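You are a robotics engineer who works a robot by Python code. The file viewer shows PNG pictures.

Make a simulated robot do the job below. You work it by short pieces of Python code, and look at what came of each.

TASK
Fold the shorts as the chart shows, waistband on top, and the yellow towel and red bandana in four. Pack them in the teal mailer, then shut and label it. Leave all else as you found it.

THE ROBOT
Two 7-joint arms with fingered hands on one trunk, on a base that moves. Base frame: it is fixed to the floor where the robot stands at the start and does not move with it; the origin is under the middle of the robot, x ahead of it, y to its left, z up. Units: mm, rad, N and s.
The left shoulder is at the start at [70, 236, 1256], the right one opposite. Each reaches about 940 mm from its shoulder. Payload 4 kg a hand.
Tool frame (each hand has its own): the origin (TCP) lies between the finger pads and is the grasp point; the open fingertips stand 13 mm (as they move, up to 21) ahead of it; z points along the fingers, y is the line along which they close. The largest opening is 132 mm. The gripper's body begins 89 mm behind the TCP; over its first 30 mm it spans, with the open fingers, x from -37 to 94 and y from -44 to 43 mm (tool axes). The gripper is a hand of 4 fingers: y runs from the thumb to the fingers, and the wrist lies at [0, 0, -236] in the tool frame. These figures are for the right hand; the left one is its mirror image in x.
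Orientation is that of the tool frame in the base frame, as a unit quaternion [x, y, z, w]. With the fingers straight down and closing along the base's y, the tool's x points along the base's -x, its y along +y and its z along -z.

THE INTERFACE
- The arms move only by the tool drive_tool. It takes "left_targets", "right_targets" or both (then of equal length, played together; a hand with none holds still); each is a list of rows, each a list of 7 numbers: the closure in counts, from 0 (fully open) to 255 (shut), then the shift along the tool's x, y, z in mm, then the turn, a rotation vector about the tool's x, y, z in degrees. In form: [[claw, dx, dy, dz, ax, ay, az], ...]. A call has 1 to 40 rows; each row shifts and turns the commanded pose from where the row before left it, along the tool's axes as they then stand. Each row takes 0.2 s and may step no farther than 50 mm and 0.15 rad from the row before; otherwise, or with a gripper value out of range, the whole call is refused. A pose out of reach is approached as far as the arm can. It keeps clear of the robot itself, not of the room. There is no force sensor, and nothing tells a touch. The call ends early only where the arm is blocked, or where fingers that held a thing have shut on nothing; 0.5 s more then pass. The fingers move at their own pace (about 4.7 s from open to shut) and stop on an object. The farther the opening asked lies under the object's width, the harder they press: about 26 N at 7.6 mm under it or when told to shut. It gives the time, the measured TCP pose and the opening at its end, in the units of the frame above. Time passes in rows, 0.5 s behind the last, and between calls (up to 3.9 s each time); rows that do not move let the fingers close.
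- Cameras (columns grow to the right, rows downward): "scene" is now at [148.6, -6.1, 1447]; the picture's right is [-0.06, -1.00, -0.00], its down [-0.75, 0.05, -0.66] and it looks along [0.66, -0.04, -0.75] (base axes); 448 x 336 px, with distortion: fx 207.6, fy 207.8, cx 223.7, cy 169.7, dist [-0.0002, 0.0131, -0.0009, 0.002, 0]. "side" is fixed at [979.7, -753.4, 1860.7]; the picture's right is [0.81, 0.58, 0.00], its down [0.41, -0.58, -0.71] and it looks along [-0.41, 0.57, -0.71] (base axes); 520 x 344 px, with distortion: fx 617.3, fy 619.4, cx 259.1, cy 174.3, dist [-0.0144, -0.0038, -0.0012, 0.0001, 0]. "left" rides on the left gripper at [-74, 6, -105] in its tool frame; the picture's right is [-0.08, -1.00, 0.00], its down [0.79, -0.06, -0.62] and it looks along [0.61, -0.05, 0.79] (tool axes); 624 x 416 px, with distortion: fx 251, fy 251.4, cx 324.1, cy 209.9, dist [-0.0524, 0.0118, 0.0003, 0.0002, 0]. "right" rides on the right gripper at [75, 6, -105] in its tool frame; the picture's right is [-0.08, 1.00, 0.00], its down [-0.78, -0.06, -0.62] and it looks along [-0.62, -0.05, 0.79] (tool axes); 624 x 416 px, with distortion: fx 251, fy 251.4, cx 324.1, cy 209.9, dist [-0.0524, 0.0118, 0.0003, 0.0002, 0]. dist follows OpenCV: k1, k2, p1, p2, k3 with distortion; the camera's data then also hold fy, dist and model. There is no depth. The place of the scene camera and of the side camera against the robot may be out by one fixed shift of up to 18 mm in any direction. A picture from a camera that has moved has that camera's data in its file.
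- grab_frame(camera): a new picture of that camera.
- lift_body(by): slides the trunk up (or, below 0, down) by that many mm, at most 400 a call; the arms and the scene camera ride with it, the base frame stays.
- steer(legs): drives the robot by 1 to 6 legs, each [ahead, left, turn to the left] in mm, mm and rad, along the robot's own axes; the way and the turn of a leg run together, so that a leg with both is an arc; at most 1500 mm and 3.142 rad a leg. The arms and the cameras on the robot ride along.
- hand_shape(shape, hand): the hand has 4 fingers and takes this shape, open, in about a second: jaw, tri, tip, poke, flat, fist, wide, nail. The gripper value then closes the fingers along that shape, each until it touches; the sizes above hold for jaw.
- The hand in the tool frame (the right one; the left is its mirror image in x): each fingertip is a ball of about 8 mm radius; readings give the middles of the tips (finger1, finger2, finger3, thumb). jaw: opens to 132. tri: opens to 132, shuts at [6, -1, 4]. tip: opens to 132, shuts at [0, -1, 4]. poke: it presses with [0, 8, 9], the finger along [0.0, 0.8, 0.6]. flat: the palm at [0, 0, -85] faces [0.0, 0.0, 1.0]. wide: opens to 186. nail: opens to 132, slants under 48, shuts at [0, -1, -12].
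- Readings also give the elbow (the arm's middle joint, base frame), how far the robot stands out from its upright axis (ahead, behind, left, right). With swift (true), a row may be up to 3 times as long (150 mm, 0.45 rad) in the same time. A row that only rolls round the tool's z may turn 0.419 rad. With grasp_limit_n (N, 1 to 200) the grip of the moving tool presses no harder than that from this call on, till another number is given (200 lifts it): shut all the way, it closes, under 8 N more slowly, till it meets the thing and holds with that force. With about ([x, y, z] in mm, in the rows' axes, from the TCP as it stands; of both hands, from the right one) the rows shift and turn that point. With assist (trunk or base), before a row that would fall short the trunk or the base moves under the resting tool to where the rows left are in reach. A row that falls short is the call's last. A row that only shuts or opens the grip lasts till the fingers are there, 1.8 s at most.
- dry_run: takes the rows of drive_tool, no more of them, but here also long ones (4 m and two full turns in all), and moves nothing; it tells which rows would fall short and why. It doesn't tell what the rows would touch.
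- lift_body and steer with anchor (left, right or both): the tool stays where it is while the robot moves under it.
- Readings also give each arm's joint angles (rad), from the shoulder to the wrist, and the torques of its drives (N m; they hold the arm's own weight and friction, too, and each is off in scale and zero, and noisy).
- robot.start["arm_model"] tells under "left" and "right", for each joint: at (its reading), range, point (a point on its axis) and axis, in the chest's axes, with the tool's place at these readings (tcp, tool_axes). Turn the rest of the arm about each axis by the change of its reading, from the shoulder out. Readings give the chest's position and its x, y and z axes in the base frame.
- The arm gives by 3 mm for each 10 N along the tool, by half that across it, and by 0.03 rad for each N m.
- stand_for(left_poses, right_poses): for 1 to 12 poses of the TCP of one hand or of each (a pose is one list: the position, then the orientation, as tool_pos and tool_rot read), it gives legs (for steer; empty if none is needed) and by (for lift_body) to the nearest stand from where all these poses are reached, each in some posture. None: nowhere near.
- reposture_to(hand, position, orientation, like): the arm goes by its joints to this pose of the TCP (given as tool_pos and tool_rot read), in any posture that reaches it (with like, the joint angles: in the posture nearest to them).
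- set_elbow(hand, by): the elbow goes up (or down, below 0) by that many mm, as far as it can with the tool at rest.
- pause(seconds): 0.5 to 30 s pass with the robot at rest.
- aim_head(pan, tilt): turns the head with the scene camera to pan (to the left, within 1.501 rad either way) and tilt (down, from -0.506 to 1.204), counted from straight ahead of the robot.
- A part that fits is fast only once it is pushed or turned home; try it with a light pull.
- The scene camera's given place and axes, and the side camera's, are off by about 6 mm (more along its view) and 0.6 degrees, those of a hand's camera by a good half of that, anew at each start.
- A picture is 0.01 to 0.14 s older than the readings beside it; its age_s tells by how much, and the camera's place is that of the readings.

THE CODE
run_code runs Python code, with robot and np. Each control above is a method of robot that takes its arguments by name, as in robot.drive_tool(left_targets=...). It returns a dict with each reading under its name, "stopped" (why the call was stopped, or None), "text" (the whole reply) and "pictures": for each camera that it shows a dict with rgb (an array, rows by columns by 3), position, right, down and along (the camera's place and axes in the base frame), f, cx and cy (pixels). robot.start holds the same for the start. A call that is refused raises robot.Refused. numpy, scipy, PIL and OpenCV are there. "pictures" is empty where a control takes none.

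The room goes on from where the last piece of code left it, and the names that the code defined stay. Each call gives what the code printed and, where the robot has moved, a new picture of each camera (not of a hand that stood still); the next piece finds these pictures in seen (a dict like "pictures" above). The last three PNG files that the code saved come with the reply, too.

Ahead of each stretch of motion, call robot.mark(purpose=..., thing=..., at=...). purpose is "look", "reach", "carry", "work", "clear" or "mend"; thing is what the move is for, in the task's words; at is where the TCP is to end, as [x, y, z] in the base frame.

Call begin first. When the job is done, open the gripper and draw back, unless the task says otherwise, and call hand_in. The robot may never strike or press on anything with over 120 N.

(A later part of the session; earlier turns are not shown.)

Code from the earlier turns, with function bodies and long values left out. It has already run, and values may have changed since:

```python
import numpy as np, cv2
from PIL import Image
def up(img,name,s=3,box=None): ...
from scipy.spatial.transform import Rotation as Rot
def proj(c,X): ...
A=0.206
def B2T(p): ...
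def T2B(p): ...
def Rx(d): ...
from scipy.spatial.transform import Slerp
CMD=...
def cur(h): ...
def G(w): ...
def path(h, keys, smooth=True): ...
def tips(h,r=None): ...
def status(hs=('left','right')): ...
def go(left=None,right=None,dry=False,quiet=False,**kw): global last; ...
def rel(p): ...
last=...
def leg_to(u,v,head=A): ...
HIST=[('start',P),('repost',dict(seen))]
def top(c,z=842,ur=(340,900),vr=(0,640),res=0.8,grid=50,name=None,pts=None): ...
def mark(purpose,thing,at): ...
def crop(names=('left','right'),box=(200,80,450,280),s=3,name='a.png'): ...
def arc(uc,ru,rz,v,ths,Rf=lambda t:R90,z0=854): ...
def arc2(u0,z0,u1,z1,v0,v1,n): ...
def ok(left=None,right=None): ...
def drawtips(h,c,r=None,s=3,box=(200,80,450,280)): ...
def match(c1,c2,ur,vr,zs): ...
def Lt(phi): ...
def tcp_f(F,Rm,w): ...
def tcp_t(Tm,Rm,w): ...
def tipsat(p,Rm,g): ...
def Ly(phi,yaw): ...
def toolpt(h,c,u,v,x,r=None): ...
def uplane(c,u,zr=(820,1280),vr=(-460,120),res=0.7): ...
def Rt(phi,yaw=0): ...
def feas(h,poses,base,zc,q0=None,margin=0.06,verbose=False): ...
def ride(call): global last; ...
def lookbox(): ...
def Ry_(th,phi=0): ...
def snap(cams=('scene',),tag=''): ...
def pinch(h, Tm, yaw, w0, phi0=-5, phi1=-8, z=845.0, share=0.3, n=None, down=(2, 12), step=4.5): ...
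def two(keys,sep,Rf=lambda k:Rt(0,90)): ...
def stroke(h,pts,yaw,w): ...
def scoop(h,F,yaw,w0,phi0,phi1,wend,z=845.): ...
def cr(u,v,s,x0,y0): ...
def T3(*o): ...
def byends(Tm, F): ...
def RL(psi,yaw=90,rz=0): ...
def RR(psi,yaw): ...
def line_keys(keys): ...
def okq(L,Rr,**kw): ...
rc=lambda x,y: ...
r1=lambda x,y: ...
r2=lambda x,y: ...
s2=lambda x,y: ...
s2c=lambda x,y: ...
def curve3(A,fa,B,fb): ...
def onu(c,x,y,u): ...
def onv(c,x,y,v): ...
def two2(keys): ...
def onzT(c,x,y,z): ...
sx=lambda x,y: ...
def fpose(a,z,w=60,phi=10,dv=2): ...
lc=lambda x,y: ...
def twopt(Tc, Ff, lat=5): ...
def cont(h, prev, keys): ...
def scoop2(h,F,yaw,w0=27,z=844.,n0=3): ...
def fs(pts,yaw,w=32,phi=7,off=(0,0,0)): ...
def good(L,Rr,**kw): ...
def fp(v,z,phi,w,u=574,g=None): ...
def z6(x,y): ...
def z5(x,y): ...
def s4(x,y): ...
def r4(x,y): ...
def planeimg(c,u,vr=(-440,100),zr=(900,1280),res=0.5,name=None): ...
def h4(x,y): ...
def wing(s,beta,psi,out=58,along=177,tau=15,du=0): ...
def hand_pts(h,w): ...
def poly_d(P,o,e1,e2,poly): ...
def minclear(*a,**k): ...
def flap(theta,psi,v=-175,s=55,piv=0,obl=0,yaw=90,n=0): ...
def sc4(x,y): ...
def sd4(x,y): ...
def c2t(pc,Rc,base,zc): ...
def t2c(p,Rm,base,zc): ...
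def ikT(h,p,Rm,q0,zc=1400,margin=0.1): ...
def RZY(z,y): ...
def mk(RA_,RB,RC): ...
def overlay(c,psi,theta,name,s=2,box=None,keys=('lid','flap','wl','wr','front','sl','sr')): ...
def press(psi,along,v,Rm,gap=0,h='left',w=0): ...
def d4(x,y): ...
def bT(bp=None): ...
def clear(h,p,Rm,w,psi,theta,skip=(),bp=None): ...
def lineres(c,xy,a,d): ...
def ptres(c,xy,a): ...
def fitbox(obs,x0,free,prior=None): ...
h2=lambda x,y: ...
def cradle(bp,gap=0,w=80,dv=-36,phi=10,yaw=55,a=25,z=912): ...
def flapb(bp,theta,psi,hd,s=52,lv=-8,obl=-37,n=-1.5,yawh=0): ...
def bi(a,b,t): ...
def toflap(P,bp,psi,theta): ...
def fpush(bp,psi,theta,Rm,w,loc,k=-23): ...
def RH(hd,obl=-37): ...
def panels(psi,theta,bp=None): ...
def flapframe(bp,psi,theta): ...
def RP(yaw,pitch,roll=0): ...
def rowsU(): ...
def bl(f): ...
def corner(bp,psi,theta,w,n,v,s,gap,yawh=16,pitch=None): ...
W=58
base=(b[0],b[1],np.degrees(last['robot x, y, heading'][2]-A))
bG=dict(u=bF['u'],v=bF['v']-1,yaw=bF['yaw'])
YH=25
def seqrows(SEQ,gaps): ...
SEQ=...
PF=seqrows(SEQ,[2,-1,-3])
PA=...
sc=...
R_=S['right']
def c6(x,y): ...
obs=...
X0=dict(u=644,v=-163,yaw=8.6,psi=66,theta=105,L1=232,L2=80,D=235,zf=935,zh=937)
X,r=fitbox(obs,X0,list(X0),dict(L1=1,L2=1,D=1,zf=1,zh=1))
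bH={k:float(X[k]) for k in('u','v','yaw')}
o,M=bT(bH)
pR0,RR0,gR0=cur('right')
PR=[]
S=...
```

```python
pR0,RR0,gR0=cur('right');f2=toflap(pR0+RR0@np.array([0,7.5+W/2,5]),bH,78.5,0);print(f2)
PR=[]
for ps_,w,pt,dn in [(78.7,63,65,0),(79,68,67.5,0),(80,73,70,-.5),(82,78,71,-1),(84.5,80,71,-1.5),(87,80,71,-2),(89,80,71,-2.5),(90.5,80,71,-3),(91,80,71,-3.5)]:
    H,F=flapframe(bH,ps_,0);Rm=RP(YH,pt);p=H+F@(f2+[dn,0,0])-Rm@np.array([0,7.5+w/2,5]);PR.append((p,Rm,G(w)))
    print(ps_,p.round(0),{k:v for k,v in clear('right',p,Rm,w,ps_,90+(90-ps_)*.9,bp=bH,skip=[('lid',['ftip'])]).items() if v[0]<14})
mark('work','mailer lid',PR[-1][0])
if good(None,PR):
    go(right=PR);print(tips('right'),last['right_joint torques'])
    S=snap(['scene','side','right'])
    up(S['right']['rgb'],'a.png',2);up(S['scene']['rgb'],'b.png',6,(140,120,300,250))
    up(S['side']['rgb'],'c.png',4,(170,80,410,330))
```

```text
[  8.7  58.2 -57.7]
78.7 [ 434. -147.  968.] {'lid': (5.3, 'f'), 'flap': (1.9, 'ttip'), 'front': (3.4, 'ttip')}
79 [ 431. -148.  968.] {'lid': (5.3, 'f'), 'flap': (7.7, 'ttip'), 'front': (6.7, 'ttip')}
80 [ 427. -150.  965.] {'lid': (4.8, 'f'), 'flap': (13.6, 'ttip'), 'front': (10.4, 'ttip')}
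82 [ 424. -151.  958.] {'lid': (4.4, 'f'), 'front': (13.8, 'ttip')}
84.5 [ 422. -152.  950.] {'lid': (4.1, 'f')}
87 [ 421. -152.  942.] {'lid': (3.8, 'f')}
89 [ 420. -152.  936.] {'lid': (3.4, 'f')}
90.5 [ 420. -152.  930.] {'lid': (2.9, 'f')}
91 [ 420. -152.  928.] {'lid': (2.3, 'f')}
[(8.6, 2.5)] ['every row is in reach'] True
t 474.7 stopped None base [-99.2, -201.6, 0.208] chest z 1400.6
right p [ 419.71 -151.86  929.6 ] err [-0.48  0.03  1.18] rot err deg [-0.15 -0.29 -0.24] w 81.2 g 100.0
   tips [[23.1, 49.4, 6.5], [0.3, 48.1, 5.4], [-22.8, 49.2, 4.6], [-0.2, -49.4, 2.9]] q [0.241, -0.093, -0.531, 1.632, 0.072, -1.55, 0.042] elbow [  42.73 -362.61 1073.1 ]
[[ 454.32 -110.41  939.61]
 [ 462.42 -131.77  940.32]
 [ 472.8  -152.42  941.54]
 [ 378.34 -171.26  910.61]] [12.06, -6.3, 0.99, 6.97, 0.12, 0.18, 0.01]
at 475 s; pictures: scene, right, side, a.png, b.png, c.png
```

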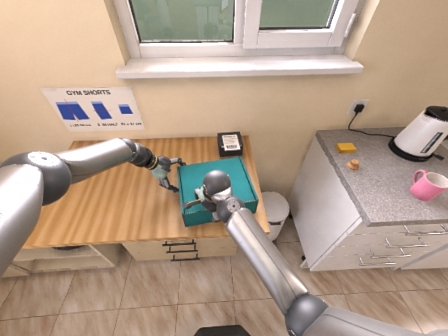

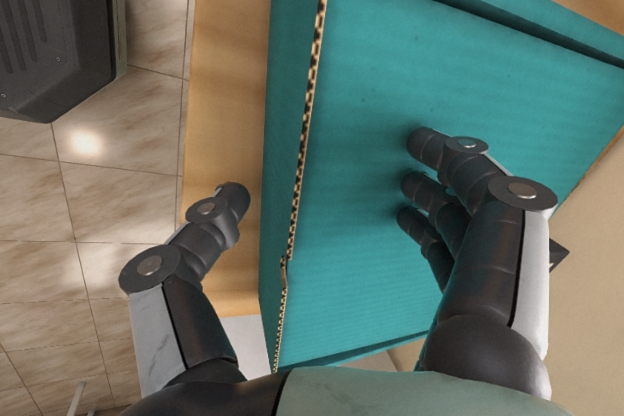

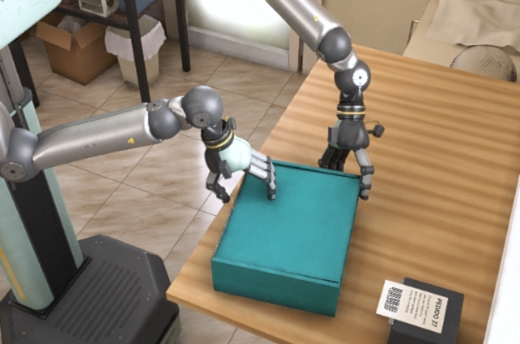

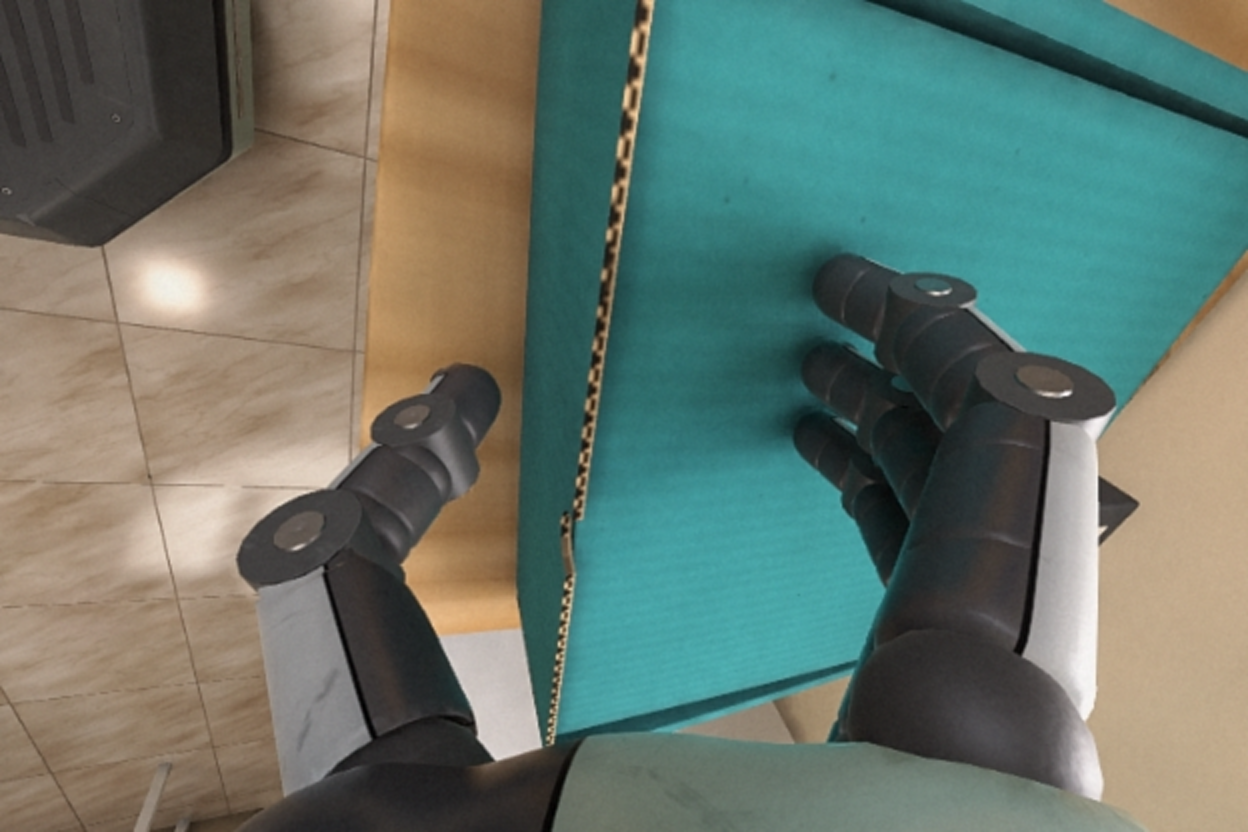

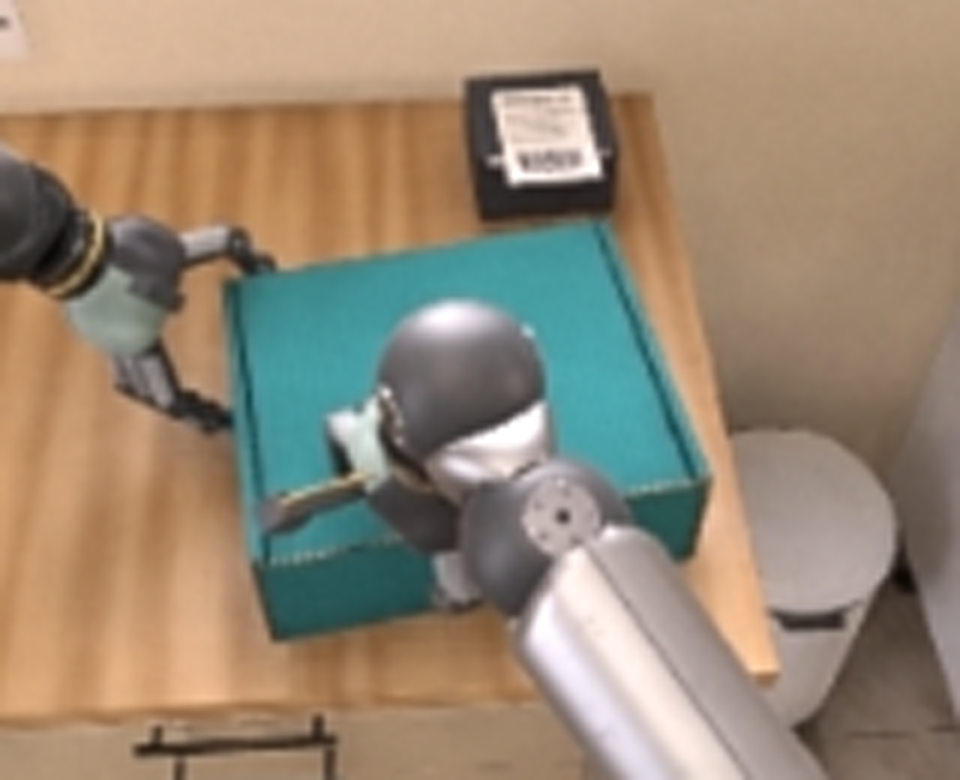

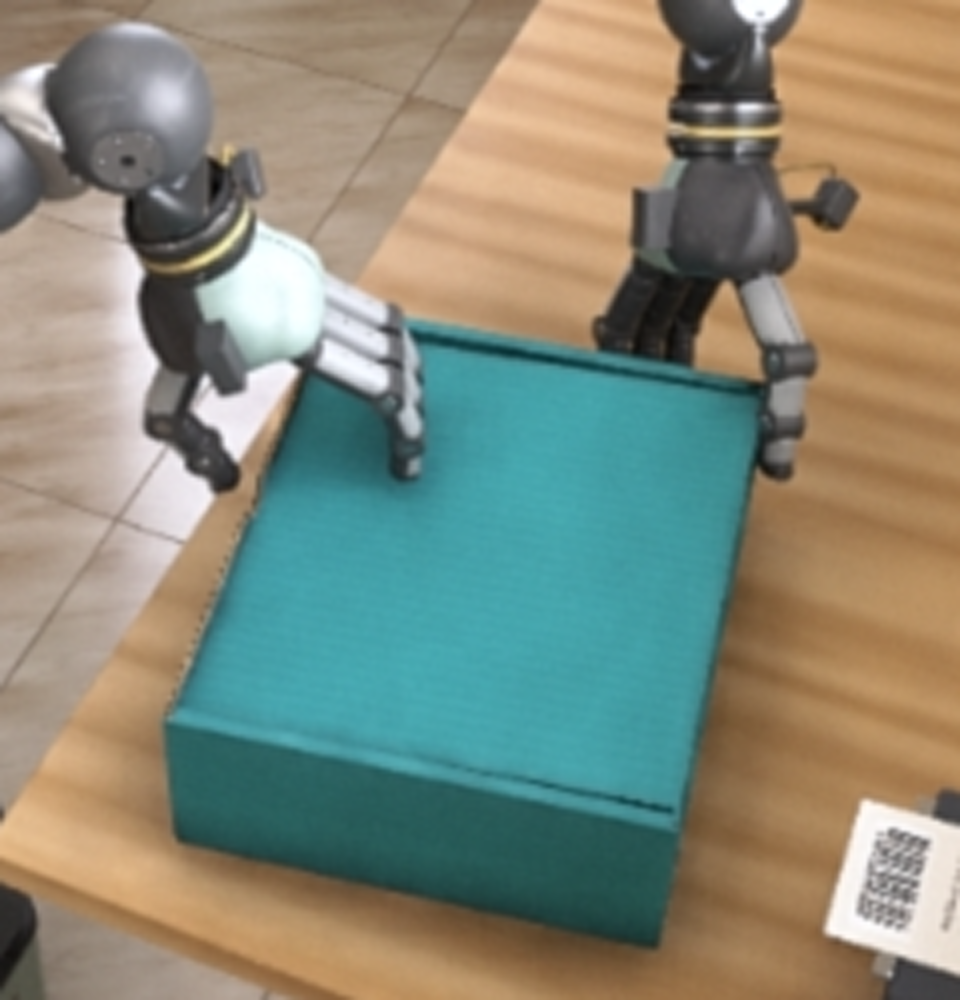

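```python
print(len(HIST),type(HIST[-1]))
for i in range(114,len(HIST)):
    h=HIST[i];d=h if isinstance(h,dict) else h[-1]
    print(i,[k for k in d],B2T(d['right']['position']).round(0) if 'right' in d else None)
```

```text
133 <class 'tuple'>
114 ['scene', 'side', 'left'] None
115 ['scene', 'side', 'left', 'right'] [ 387. -548. 1180.]
116 ['scene', 'side', 'left', 'right'] [ 629. -478. 1256.]
117 ['scene', 'side', 'left', 'right'] [ 630. -463. 1194.]
118 ['scene', 'side', 'left', 'right'] [ 460. -252. 1178.]
119 ['scene', 'side', 'left', 'right'] [ 460. -252. 1178.]
120 ['scene', 'side', 'left', 'right'] [ 336. -292.  982.]
121 ['scene', 'side', 'left', 'right'] [ 304. -258. 1220.]
122 ['scene', 'side', 'left', 'right'] [ 316. -185. 1033.]
123 ['scene', 'side', 'left', 'right'] [ 315. -184. 1033.]
124 ['scene', 'side', 'left', 'right'] [ 297. -185. 1008.]
125 ['scene', 'side', 'left', 'right'] [ 308. -182.  971.]
126 ['scene', 'side', 'left', 'right'] [ 279. -138. 1103.]
127 ['scene', 'side', 'left', 'right'] [ 302. -100. 1040.]
128 ['scene', 'side', 'right'] [ 290. -103.  996.]
129 ['scene', 'side', 'left', 'right'] [ 225. -104. 1019.]
130 ['scene', 'side', 'right'] [ 385.  -90. 1112.]
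131 ['scene', 'side', 'right'] [ 365.  -95. 1066.]
132 ['scene', 'side', 'right'] [ 361.  -95. 1030.]
at 475 s; pictures: none, as the robot has not moved
```

```python
HH=lambda i:HIST[i][-1]
def big(img,box,s): x0,y0,x1,y1=box;return cv2.resize(img[y0:y1,x0:x1],None,fx=s,fy=s,interpolation=cv2.INTER_CUBIC)
Image.fromarray(big(HH(117)['right']['rgb'],(110,50,270,180),7)).save('a.png')
Image.fromarray(np.hstack([big(HH(121)['right']['rgb'],(330,210,410,290),7),big(HH(120)['scene']['rgb'],(212,132,252,172),14)])).save('b.png')
Image.fromarray(np.hstack([big(HH(122)['left']['rgb'],(450,195,580,305),5),big(HH(123)['left']['rgb'],(455,85,605,195+0),5)[:550,:]])).save('c.png')
```

```text
at 475 s; pictures: a.png, b.png, c.png
```

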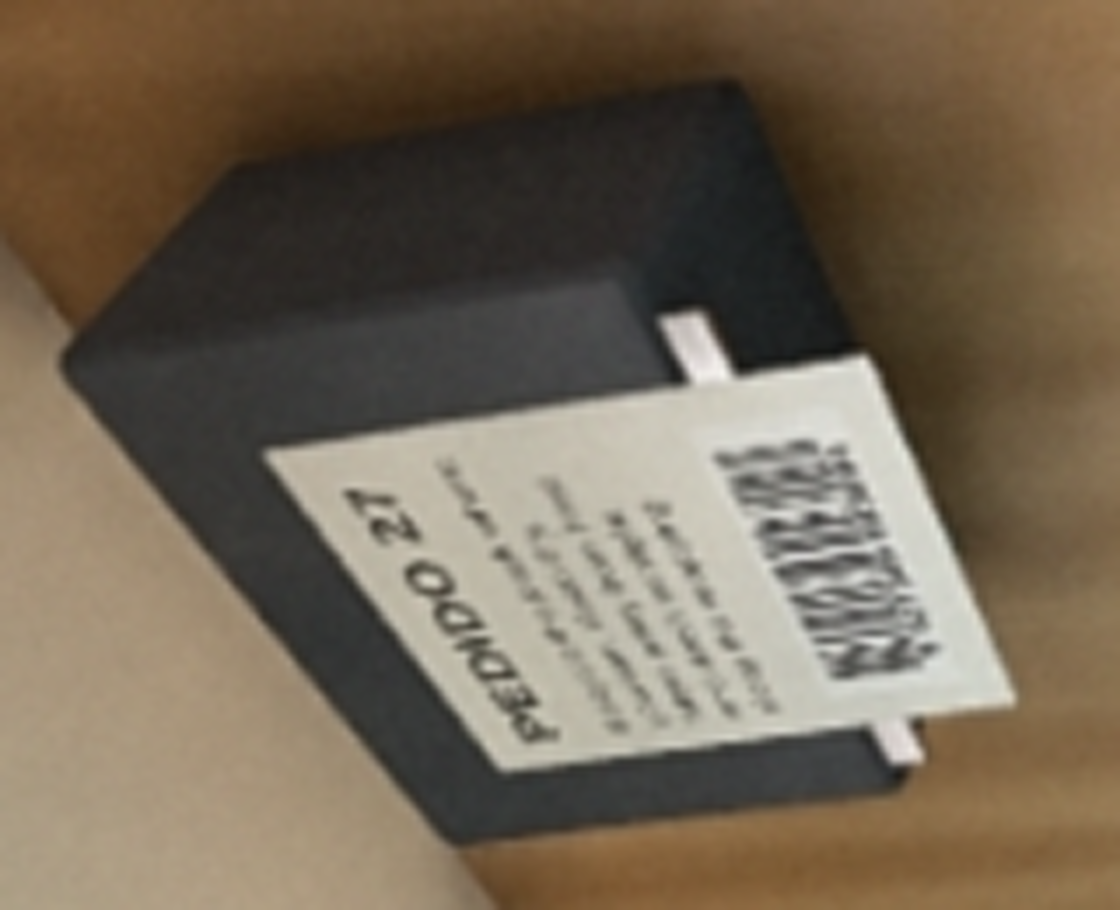

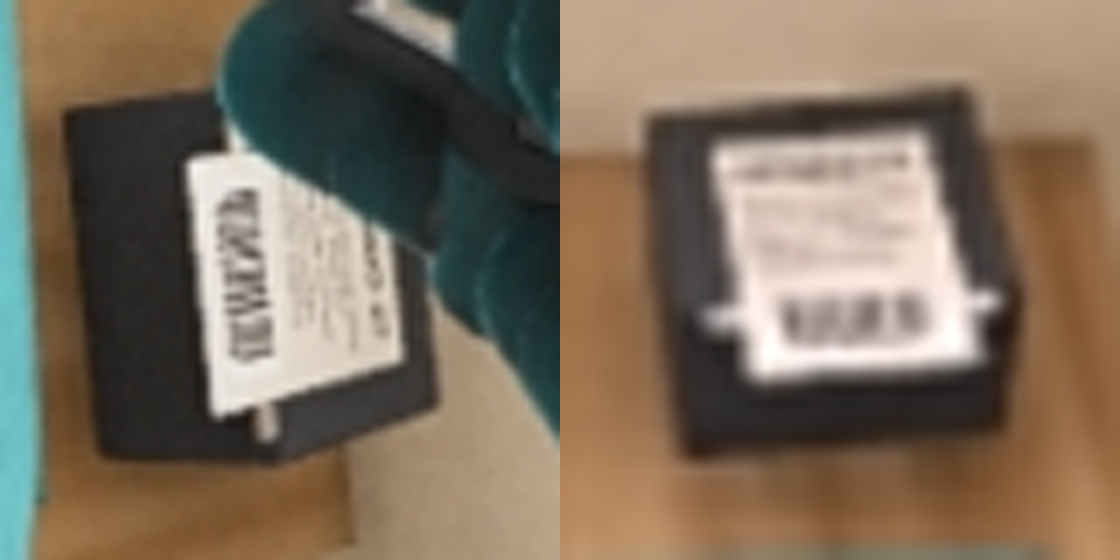

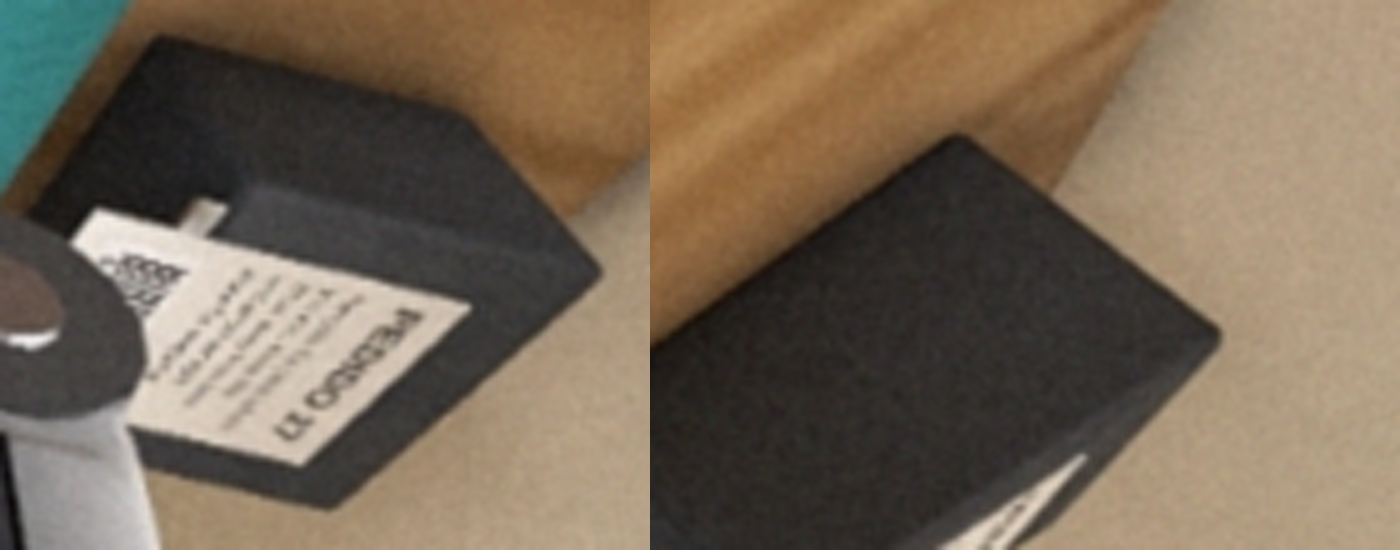

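```python
bx=lambda box,s:(lambda x,y:(box[0]+(x+.5)/s-.5,box[1]+(y+.5)/s-.5))
a=bx((110,50),7);b=bx((330,210),7);c=bx((212,132),14);d=bx((450,195),5)
rA=HH(117)['right'];rB=HH(121)['right'];sC=HH(120)['scene'];sC=dict(sC,cx=sC['cx']-2.2,cy=sC['cy']-0.8);lD=HH(122)['left']
O_={'fr':[(rA,*a(866,352)),(rB,*b(212,418)),(sC,*c(985-560,365))],
    'fl':[(rA,*a(1017,703)),(rB,*b(186,157)),(sC,*c(752-560,382)),(lD,*d(95,207))],
    'br':[(rA,*a(262,451)),(rB,*b(406,358)),(sC,*c(925-560,130)),(lD,*d(301,466))],
    'bl':[(rA,*a(503,774)),(sC,*c(712-560,146)),(lD,*d(472,308))],
    'bar r':[(rA,*a(703,310)),(rB,*b(259,440))],'bar l':[(rA,*a(925,760)),(lD,*d(198,198))],
    'blk fr bot':[(rA,*a(738,80)),(rB,*b(102,460))],'blk fl bot':[(rB,*b(63,112)),(lD,*d(157,33))]}
for k,o in O_.items(): print(k,T3(*o),T3(*o[:2])[0])
```

```text
fr (array([ 746.56, -312.03,  903.68]), [0.8, 2.0, 2.5]) [ 747.82 -311.3   903.92]
fl (array([ 740.34, -235.56,  907.45]), [1.9, 3.2, 2.9, 3.5]) [ 744.   -232.64  903.72]
br (array([ 858.68, -306.1 ,  910.26]), [2.8, 4.2, 2.9, 4.3]) [ 866.37 -303.68  903.73]
bl (array([ 855.14, -230.62,  910.32]), [0.8, 3.7, 3.4]) [ 857.68 -228.61  905.46]
bar r (array([ 773.66, -320.92,  902.71]), [0.9, 0.9]) [ 773.66 -320.92  902.71]
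bar l (array([ 764.84, -225.35,  909.65]), [0.0, 0.0]) [ 764.84 -225.35  909.65]
blk fr bot (array([ 782.  , -330.84,  832.48]), [1.2, 1.2]) [ 782.   -330.84  832.48]
blk fl bot (array([ 769.96, -212.61,  838.22]), [2.3, 2.3]) [ 769.96 -212.61  838.22]
at 475 s; pictures: none, as the robot has not moved
```

```python
pR0,RR0,gR0=cur('right');pL0,RL0,gL0=cur('left')
RLW=Rx(-20)@Rt(0,90)
sl=Slerp([0,1],Rot.from_matrix([RL0,RLW]))
PL=path('left',[(2,pL0+[7,7,5],RL0,gL0),(3,pL0+[4,20,70],sl(0.1).as_matrix(),gL0),(6,(440,40,1040),RLW,G(50))])
PR=path('right',[(3,pR0+[0,0,14],RR0,gR0),(3,pR0+[0,-14,60],RP(30,66),gR0),(5,(430,-300,1035),RP(50,48),gR0)])
print([minclear('left',p,Rm,132*(1-g/255),90,90)[1][0] for p,Rm,g in PL])
mark('clear','mailer',PR[-1][0])
if good(PL,PR):
    go(left=PL,right=PR)
    S=snap(['scene','side','right','left'])
    up(S['scene']['rgb'],'b.png',6,(140,120,300,250))
    up(S['side']['rgb'],'c.png',4,(170,80,410,330))
```

```text
[3.0, 6.3, 9.4, 13.0, 19.7, 33.5, 51.6, 70.1, 87.7, 104.0, 118.8]
[(44.0, 6.2), (39.4, 5.4)] ["right hand would fall short: row 9 (row 9: the arm would meet the robot's body; short by 29.0 mm and 0.087 rad; another posture of the arm reaches the last pose; with assist the robot looks for a place from which the rows are in r"] False
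at 475 s; pictures: scene, side
```

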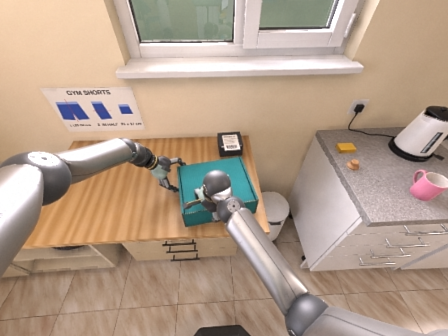

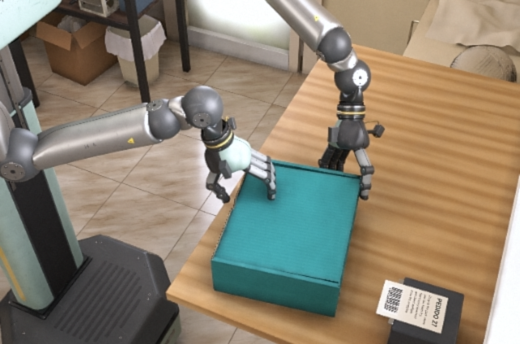

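```python
for bu,bv in[(20,-177),(50,-177)]:
    for q0 in ([0.7,0.7,-1.7,1.2,0.3,-0.5,0.8],[0.3,0,-0.5,1.3,-0.9,-1,0.5]):
        print(bu,bv,feas('right',[((758,-280,905),RP(65,18))],(bu,bv,0.2),1400,q0),feas('right',[((478,-205,952),RP(65,42))],(bu,bv,0.2),1400,q0))
for k1,k2 in [((28,56),(45,25)),((26,58),(35,30)),((28,55),(55,20))]:
    PR=path('right',[(3,pR0+[0,0,14],RR0,gR0),(3,pR0+[0,-14,62],RP(*k1),gR0),(6,(430,-300,1025),RP(*k2),gR0)])
    print([minclear('right',p,Rm,132*(1-g/255),90,90)[1][0] for p,Rm,g in PR],feas('right',PR,base,1400));good(PL,PR)
```

```text
20 -177 (np.float64(5.7), array([ 0.93,  0.19, -1.58,  0.18,  0.  ,  1.04,  1.01])) (np.float64(0.0), array([ 0.97,  0.91, -1.69,  2.01, -0.28, -0.29,  1.06]))
20 -177 (np.float64(5.7), array([ 0.93,  0.19, -1.58,  0.18, -0.  ,  1.04,  1.  ])) (np.float64(0.0), array([ 0.02,  0.34, -0.22,  1.94, -1.21, -0.59,  0.56]))
50 -177 (np.float64(0.0), array([ 0.91,  0.42, -1.62,  0.63,  0.08,  0.83,  1.05])) (np.float64(0.0), array([ 0.94,  0.94, -1.71,  2.09, -0.24, -0.34,  1.02]))
50 -177 (np.float64(0.0), array([ 0.87,  0.34, -1.16,  0.46, -0.57,  0.82,  0.43])) (np.float64(0.0), array([-0.06,  0.36, -0.22,  2.03, -1.18, -0.6 ,  0.56]))
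[-5.1, 0.0, 6.9, 16.5, 18.5, 24.3, 27.3, 30.5, 33.3, 35.2, 35.9, 34.9] (np.float64(0.0), array([ 0.08, -0.1 ,  0.45,  1.85, -1.41, -0.63,  0.31]))
[(44.0, 6.2), (32.8, 5.9)] ['every row is in reach'] True
[-5.1, 0.0, 6.9, 16.9, 19.7, 26.3, 29.7, 33.3, 36.5, 38.6, 39.4, 38.5] (np.float64(0.0), array([ 0.01, -0.21,  0.41,  1.98, -1.24, -0.85,  0.28]))
[(44.0, 6.2), (32.8, 4.9)] ['every row is in reach'] True
[-5.1, 0.0, 6.9, 16.4, 18.0, 23.4, 25.8, 28.5, 30.7, 32.4, 33.0, 30.9] (np.float64(0.0), array([ 0.11,  0.1 ,  0.34,  1.7 , -1.41, -0.35,  0.29]))
[(44.0, 6.2), (32.8, 7.3)] ['every row is in reach'] True
at 475 s; pictures: scene, side
```

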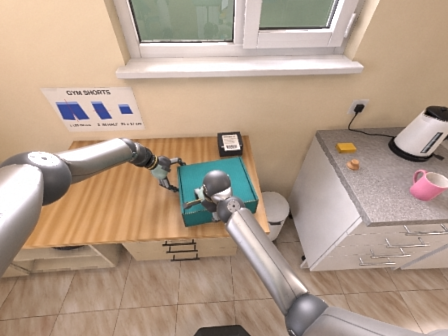

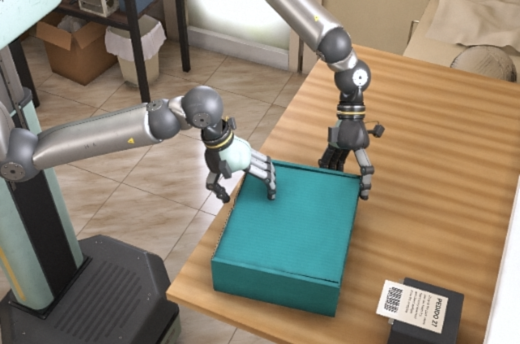

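```python
PR=path('right',[(3,pR0+[0,0,14],RR0,gR0),(3,pR0+[0,-14,62],RP(28,55),gR0),(6,(435,-310,1030),RP(55,21),gR0)])
PL=path('left',[(2,pL0+[7,7,5],RL0,gL0),(3,pL0+[4,20,70],sl(0.1).as_matrix(),gL0),(7,(400,50,1040),RLW,G(46))])
mark('clear','mailer',PR[-1][0])
if good(PL,PR):
    go(left=PL,right=PR)
    S=snap(['scene','side','right','left'])
    up(S['scene']['rgb'],'b.png',6,(140,120,300,250))
    up(S['side']['rgb'],'c.png',4,(170,80,410,330))
```

```text
[(47.6, 5.3), (35.6, 7.2)] ['every row is in reach'] True
t 479.3 stopped None base [-99.2, -201.6, 0.208] chest z 1400.4
left p [ 399.93   47.81 1039.9 ] err [-0.07 -2.19 -0.1 ] rot err deg [ 0.09 -0.17 -0.07] w 46.6 g 166.0
   tips [[-23.5, 31.0, 5.9], [-0.1, 31.5, 5.3], [23.0, 30.5, 4.6], [-0.4, -33.1, 3.4]] q [1.791, 0.869, -2.094, 1.74, -0.925, 0.302, -0.675] elbow [ 173.55  307.91 1439.  ]
right p [ 434.65 -309.65 1029.8 ] err [-0.35  0.35 -0.2 ] rot err deg [-0.1  -0.08 -0.27] w 80.8 g 100.0
   tips [[23.1, 47.4, 6.1], [0.3, 48.1, 5.4], [-22.1, 48.1, 5.4], [-0.2, -49.4, 2.9]] q [0.073, 0.302, 0.168, 1.761, -1.222, -0.222, 0.41] elbow [  -9.5  -520.16 1073.9 ]
at 479 s; pictures: scene, right, left, side, b.png, c.png
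```

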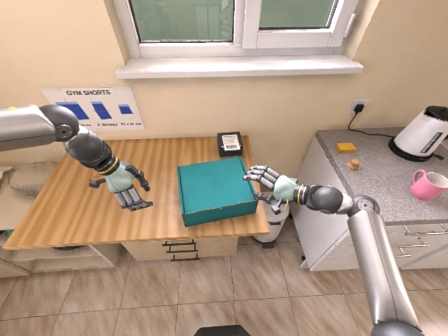

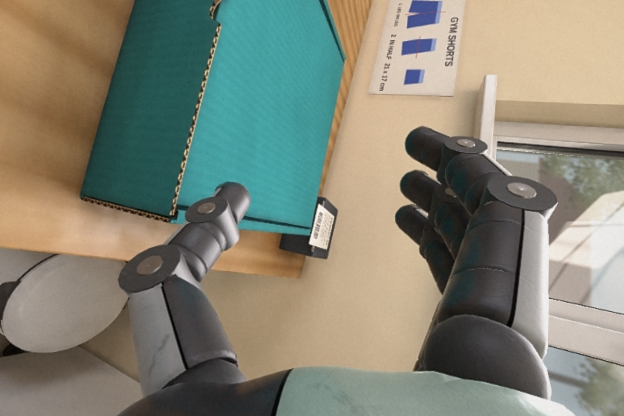

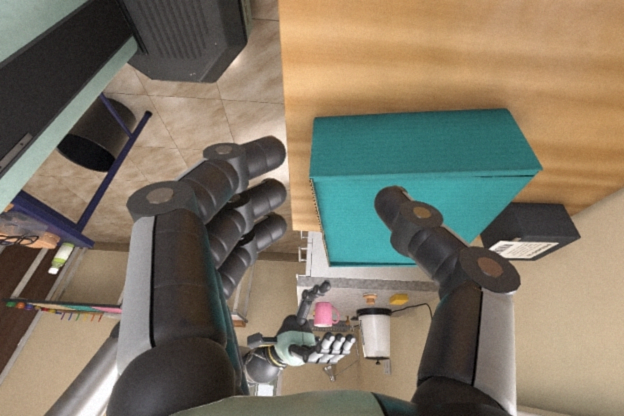

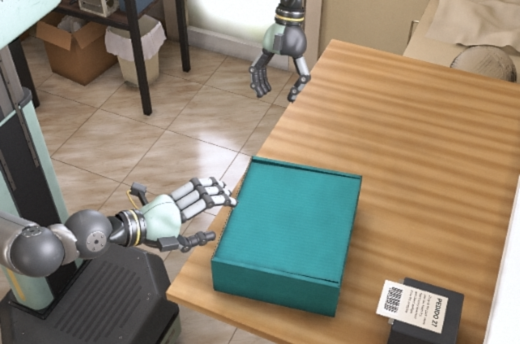

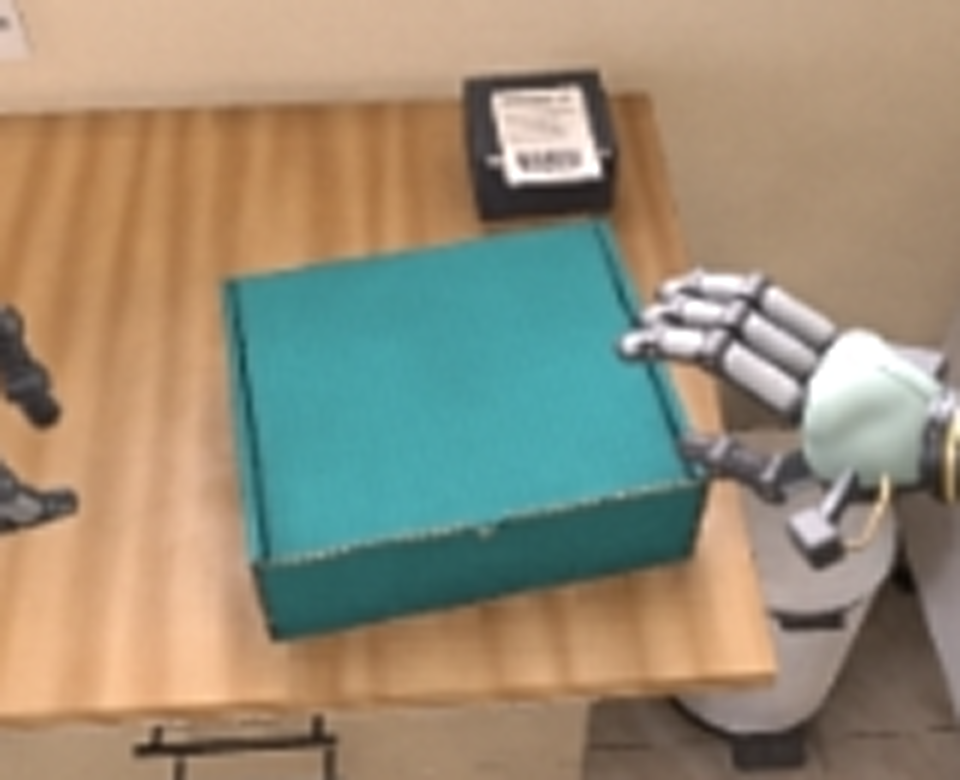

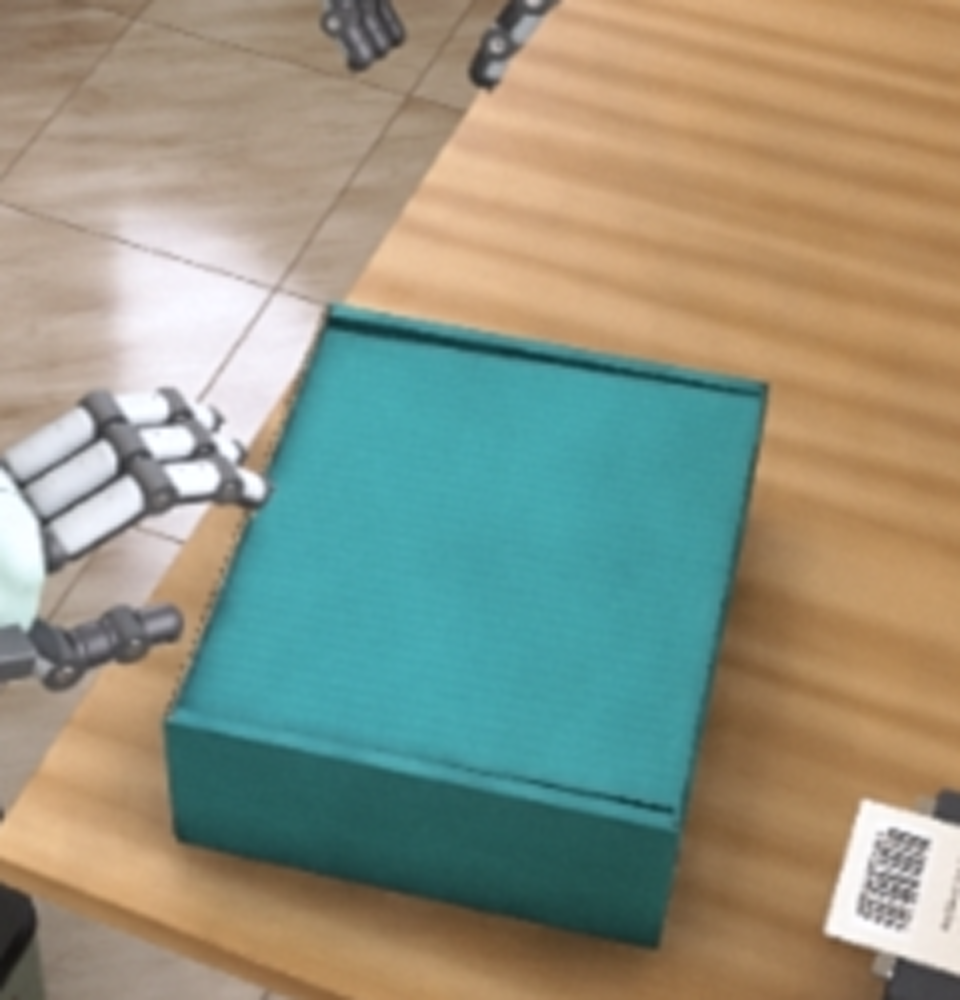

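```python
mark('reach','label',(758,-280,905))
ride(lambda: robot.steer(legs=[leg_to(68,-177)]))
last=robot.hand_shape(shape='tip',hand='right');CMD['right']['g']=0.
status()
b=B2T([*last['robot x, y, heading'][:2],0]);base=(b[0],b[1],np.degrees(last['robot x, y, heading'][2]-A))
S=snap(['scene','side','right','left'])
up(S['scene']['rgb'],'a.png',4,(130,110,370,300))
```

```text
base [  72.48 -178.7     0.  ] 0.214 chest 1400.5
t 482.7 stopped None base [107.4, -160.1, 0.214] chest z 1400.5
left p [ 608.63   47.72 1040.2 ] err [-0.27  0.16  0.2 ] rot err deg [0. 0. 0.] w 47.0 g 166.0
   tips [[-23.5, 31.0, 5.9], [-0.1, 31.5, 5.3], [23.0, 30.5, 4.6], [-0.4, -33.1, 3.4]] q [1.791, 0.869, -2.094, 1.74, -0.925, 0.302, -0.675] elbow [ 382.25  308.33 1439.  ]
right p [ 643.3  -309.94 1030.4 ] err [-0.39  0.08  0.1 ] rot err deg [-0.   -0.17  0.01] w 130.9 g 0.0
   tips [[23.5, 98.5, -9.0], [0.4, 74.5, 5.3], [-22.6, 96.9, -7.2], [0.1, -72.0, 5.3]] q [0.073, 0.304, 0.169, 1.761, -1.222, -0.22, 0.412] elbow [ 199.68 -520.86 1074.  ]
at 483 s; pictures: scene, right, left, side, a.png
```

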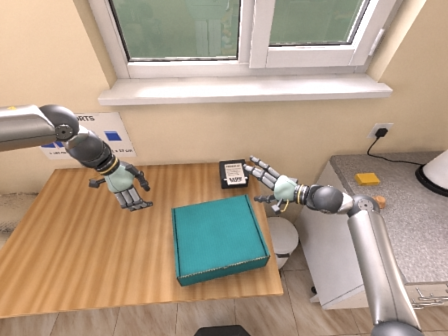

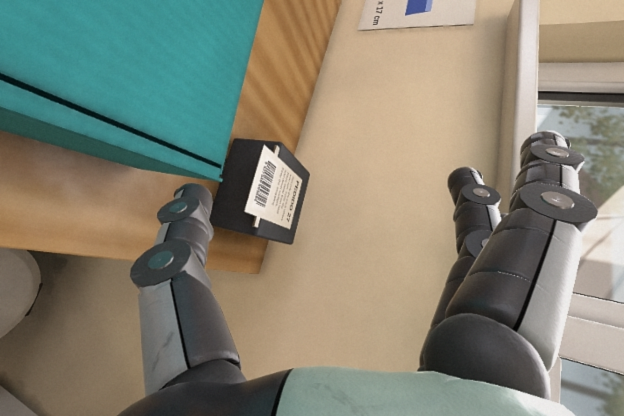

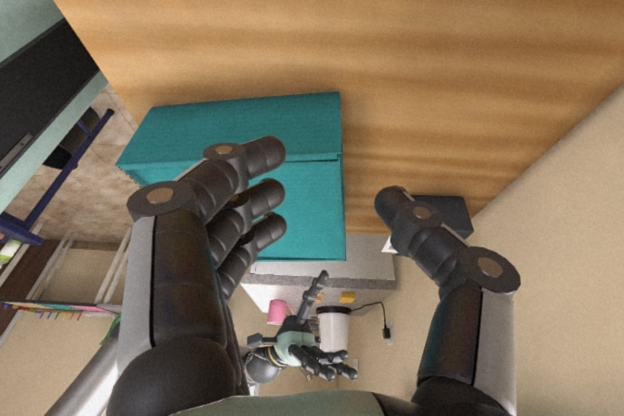

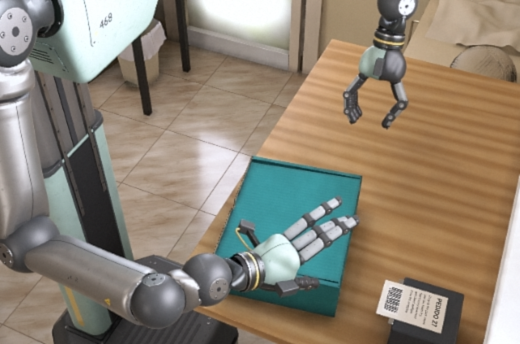

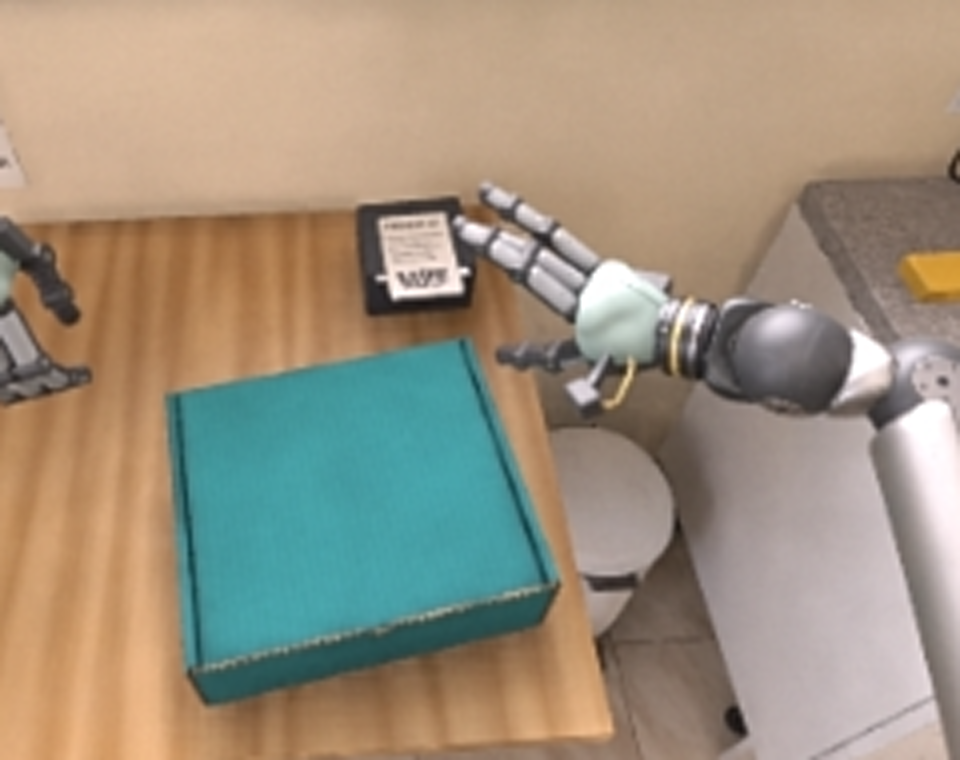

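```python
sc=dict(S['scene'],cx=S['scene']['cx']-2.2,cy=S['scene']['cy']-0.8);R_=S['right']
a=top(R_,905,(700,900),(-360,-190),0.4,25);b=top(sc,905,(700,900),(-360,-190),0.4,25)
Image.fromarray(np.hstack([a,b])).save('a.png')
RLB=RP(68,15);PLB=np.array([757,-283,905.])
pre=PLB-58*RLB[:,2]+[0,0,-4]
PR=path('right',[(8,(712,-348,985),RP(62,19),G(86)),(8,pre,RLB,G(42))])
print(pre,[minclear('right',p,Rm,132*(1-g/255),90,90)[1][0] for p,Rm,g in PR]);good(None,PR)
```

```text
[ 736.01 -334.94  916.01] [25.8, 31.5, 36.5, 40.6, 45.5, 50.3, 54.4, 57.4, 59.6, 61.9, 63.1, 56.9, 50.3, 43.3, 35.7, 27.0]
[(14.2, 0.9)] ['every row is in reach'] True
at 483 s; pictures: scene, side, a.png
```

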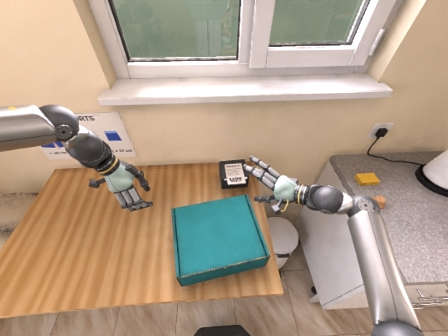

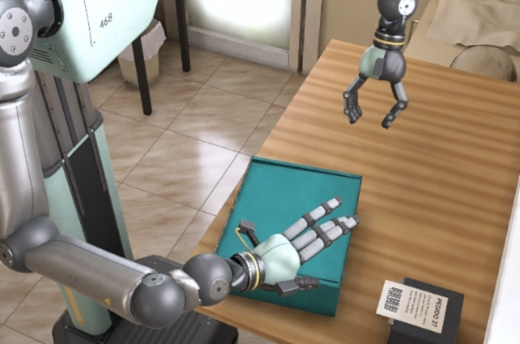

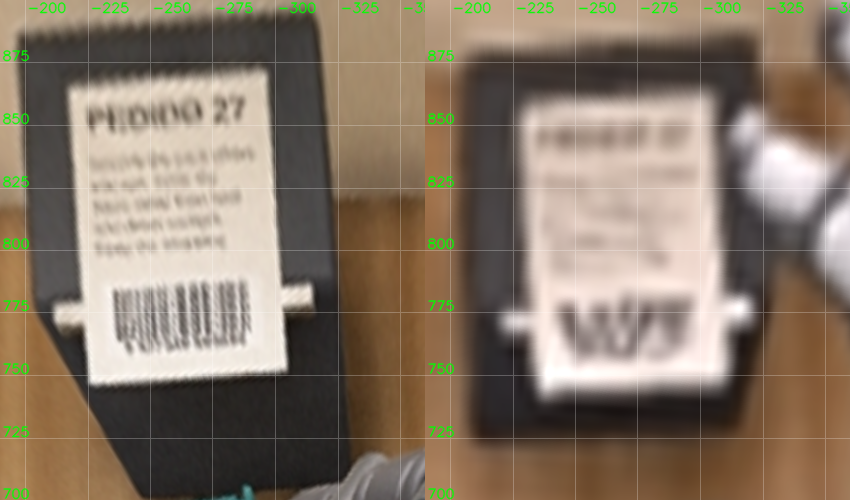

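```python
mark('reach','label',PLB)
S0=S
go(right=PR)
S=snap(['scene','side','right'])
up(S['right']['rgb'],'a.png',4,(200,80,440,330))
up(S['side']['rgb'],'b.png',5,(300,220,480,344))
```

```text
t 486.5 stopped None base [107.4, -160.2, 0.212] chest z 1400.2
right p [ 737.65 -336.09  914.9 ] err [ 1.64 -1.15 -1.11] rot err deg [-0.12 -0.09 -0.01] w 41.0 g 174.0
   tips [[23.1, 99.6, -9.9], [0.4, 25.4, 3.9], [-23.5, 102.1, -11.9], [0.0, -30.8, 2.8]] q [0.853, 0.396, -0.899, 0.335, -1.056, 0.836, -0.061] elbow [ 405.7  -522.02 1199.2 ]
at 486 s; pictures: scene, right, side, a.png, b.png
```

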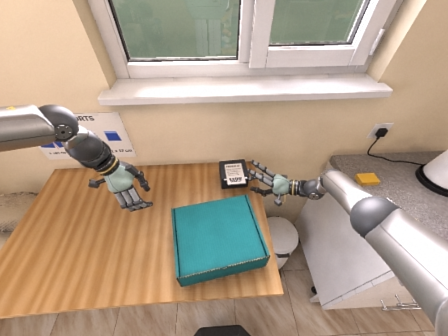

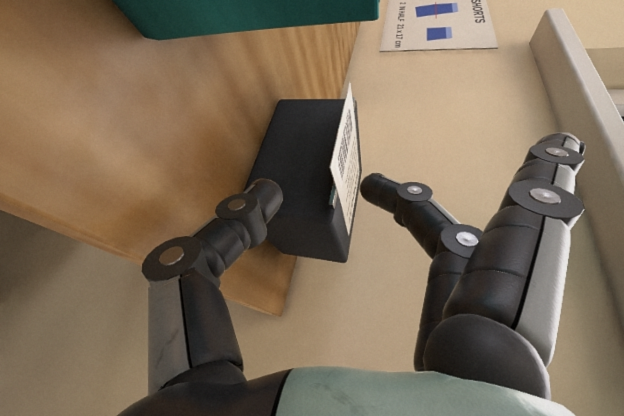

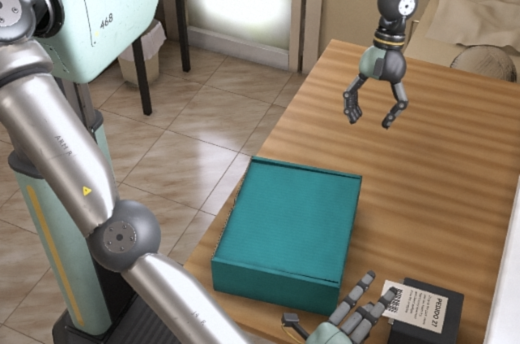

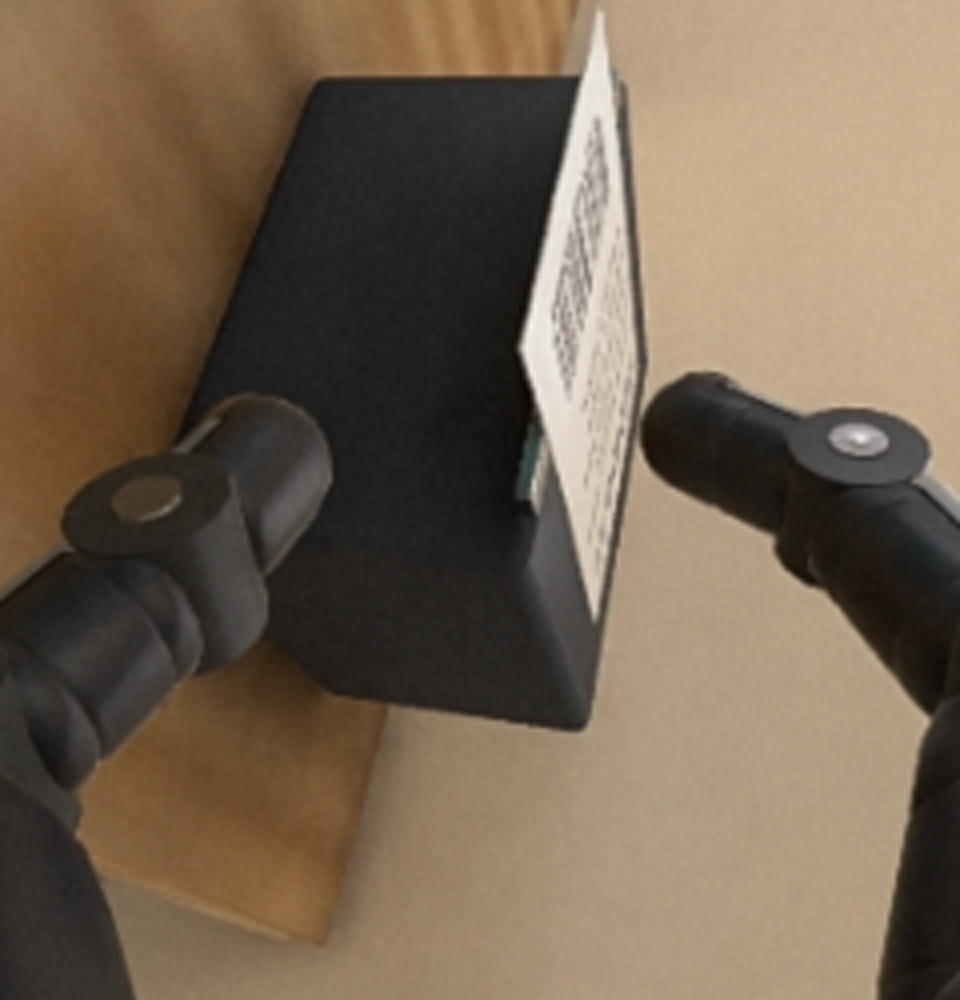

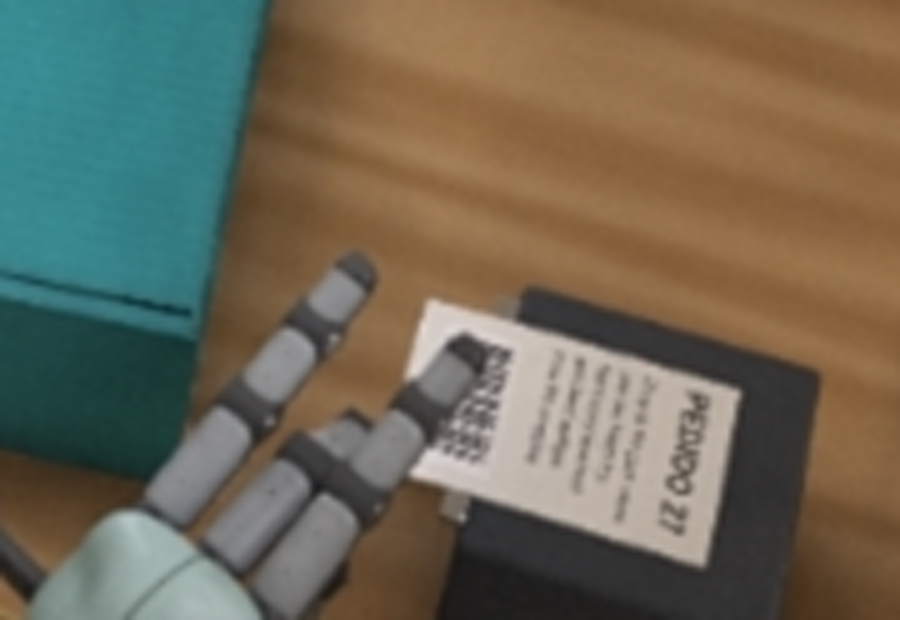

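```python
e=bx((200,80),4);rP=S0['right'];rN=S['right']
im=big(rP['rgb'],(230,130,320,250),8);Image.fromarray(im).save('a.png')
for nm,xy,guess in [('fr',(521,350),(751,-305,905)),('fl',(600,10),(746,-226,905)),('br',(596,620),(872,-297,905))]:
    pr_=np.array(proj(rP,T2B(np.array([guess],float)[0])[None]))[0];print(nm,pr_,T3((rP,*pr_),(rN,*e(*xy))))
print('bar',onzT(rN,*e(517,497),905),onv(rN,*e(517,497),-317),tips('right'),B2T(rN['position']))
```

```text
fr [243.27 211.02] (array([ 745.64, -306.74,  910.58]), [1.4, 1.4])
fl [263.4  144.19] (array([ 741.49, -229.4 ,  910.18]), [1.4, 1.4])
br [289.34 229.24] (array([ 859.9 , -299.36,  911.67]), [1.0, 1.0])
bar [ 787.3 -309.2  905. ] [ 773.9 -317.   908.7] [[ 722.16 -312.2  1013.6 ]
 [ 741.12 -326.3   938.41]
 [ 764.88 -330.85 1016.63]
 [ 735.72 -341.03  884.43]] [ 630.31 -399.98  948.2 ]
at 486 s; pictures: a.png
```

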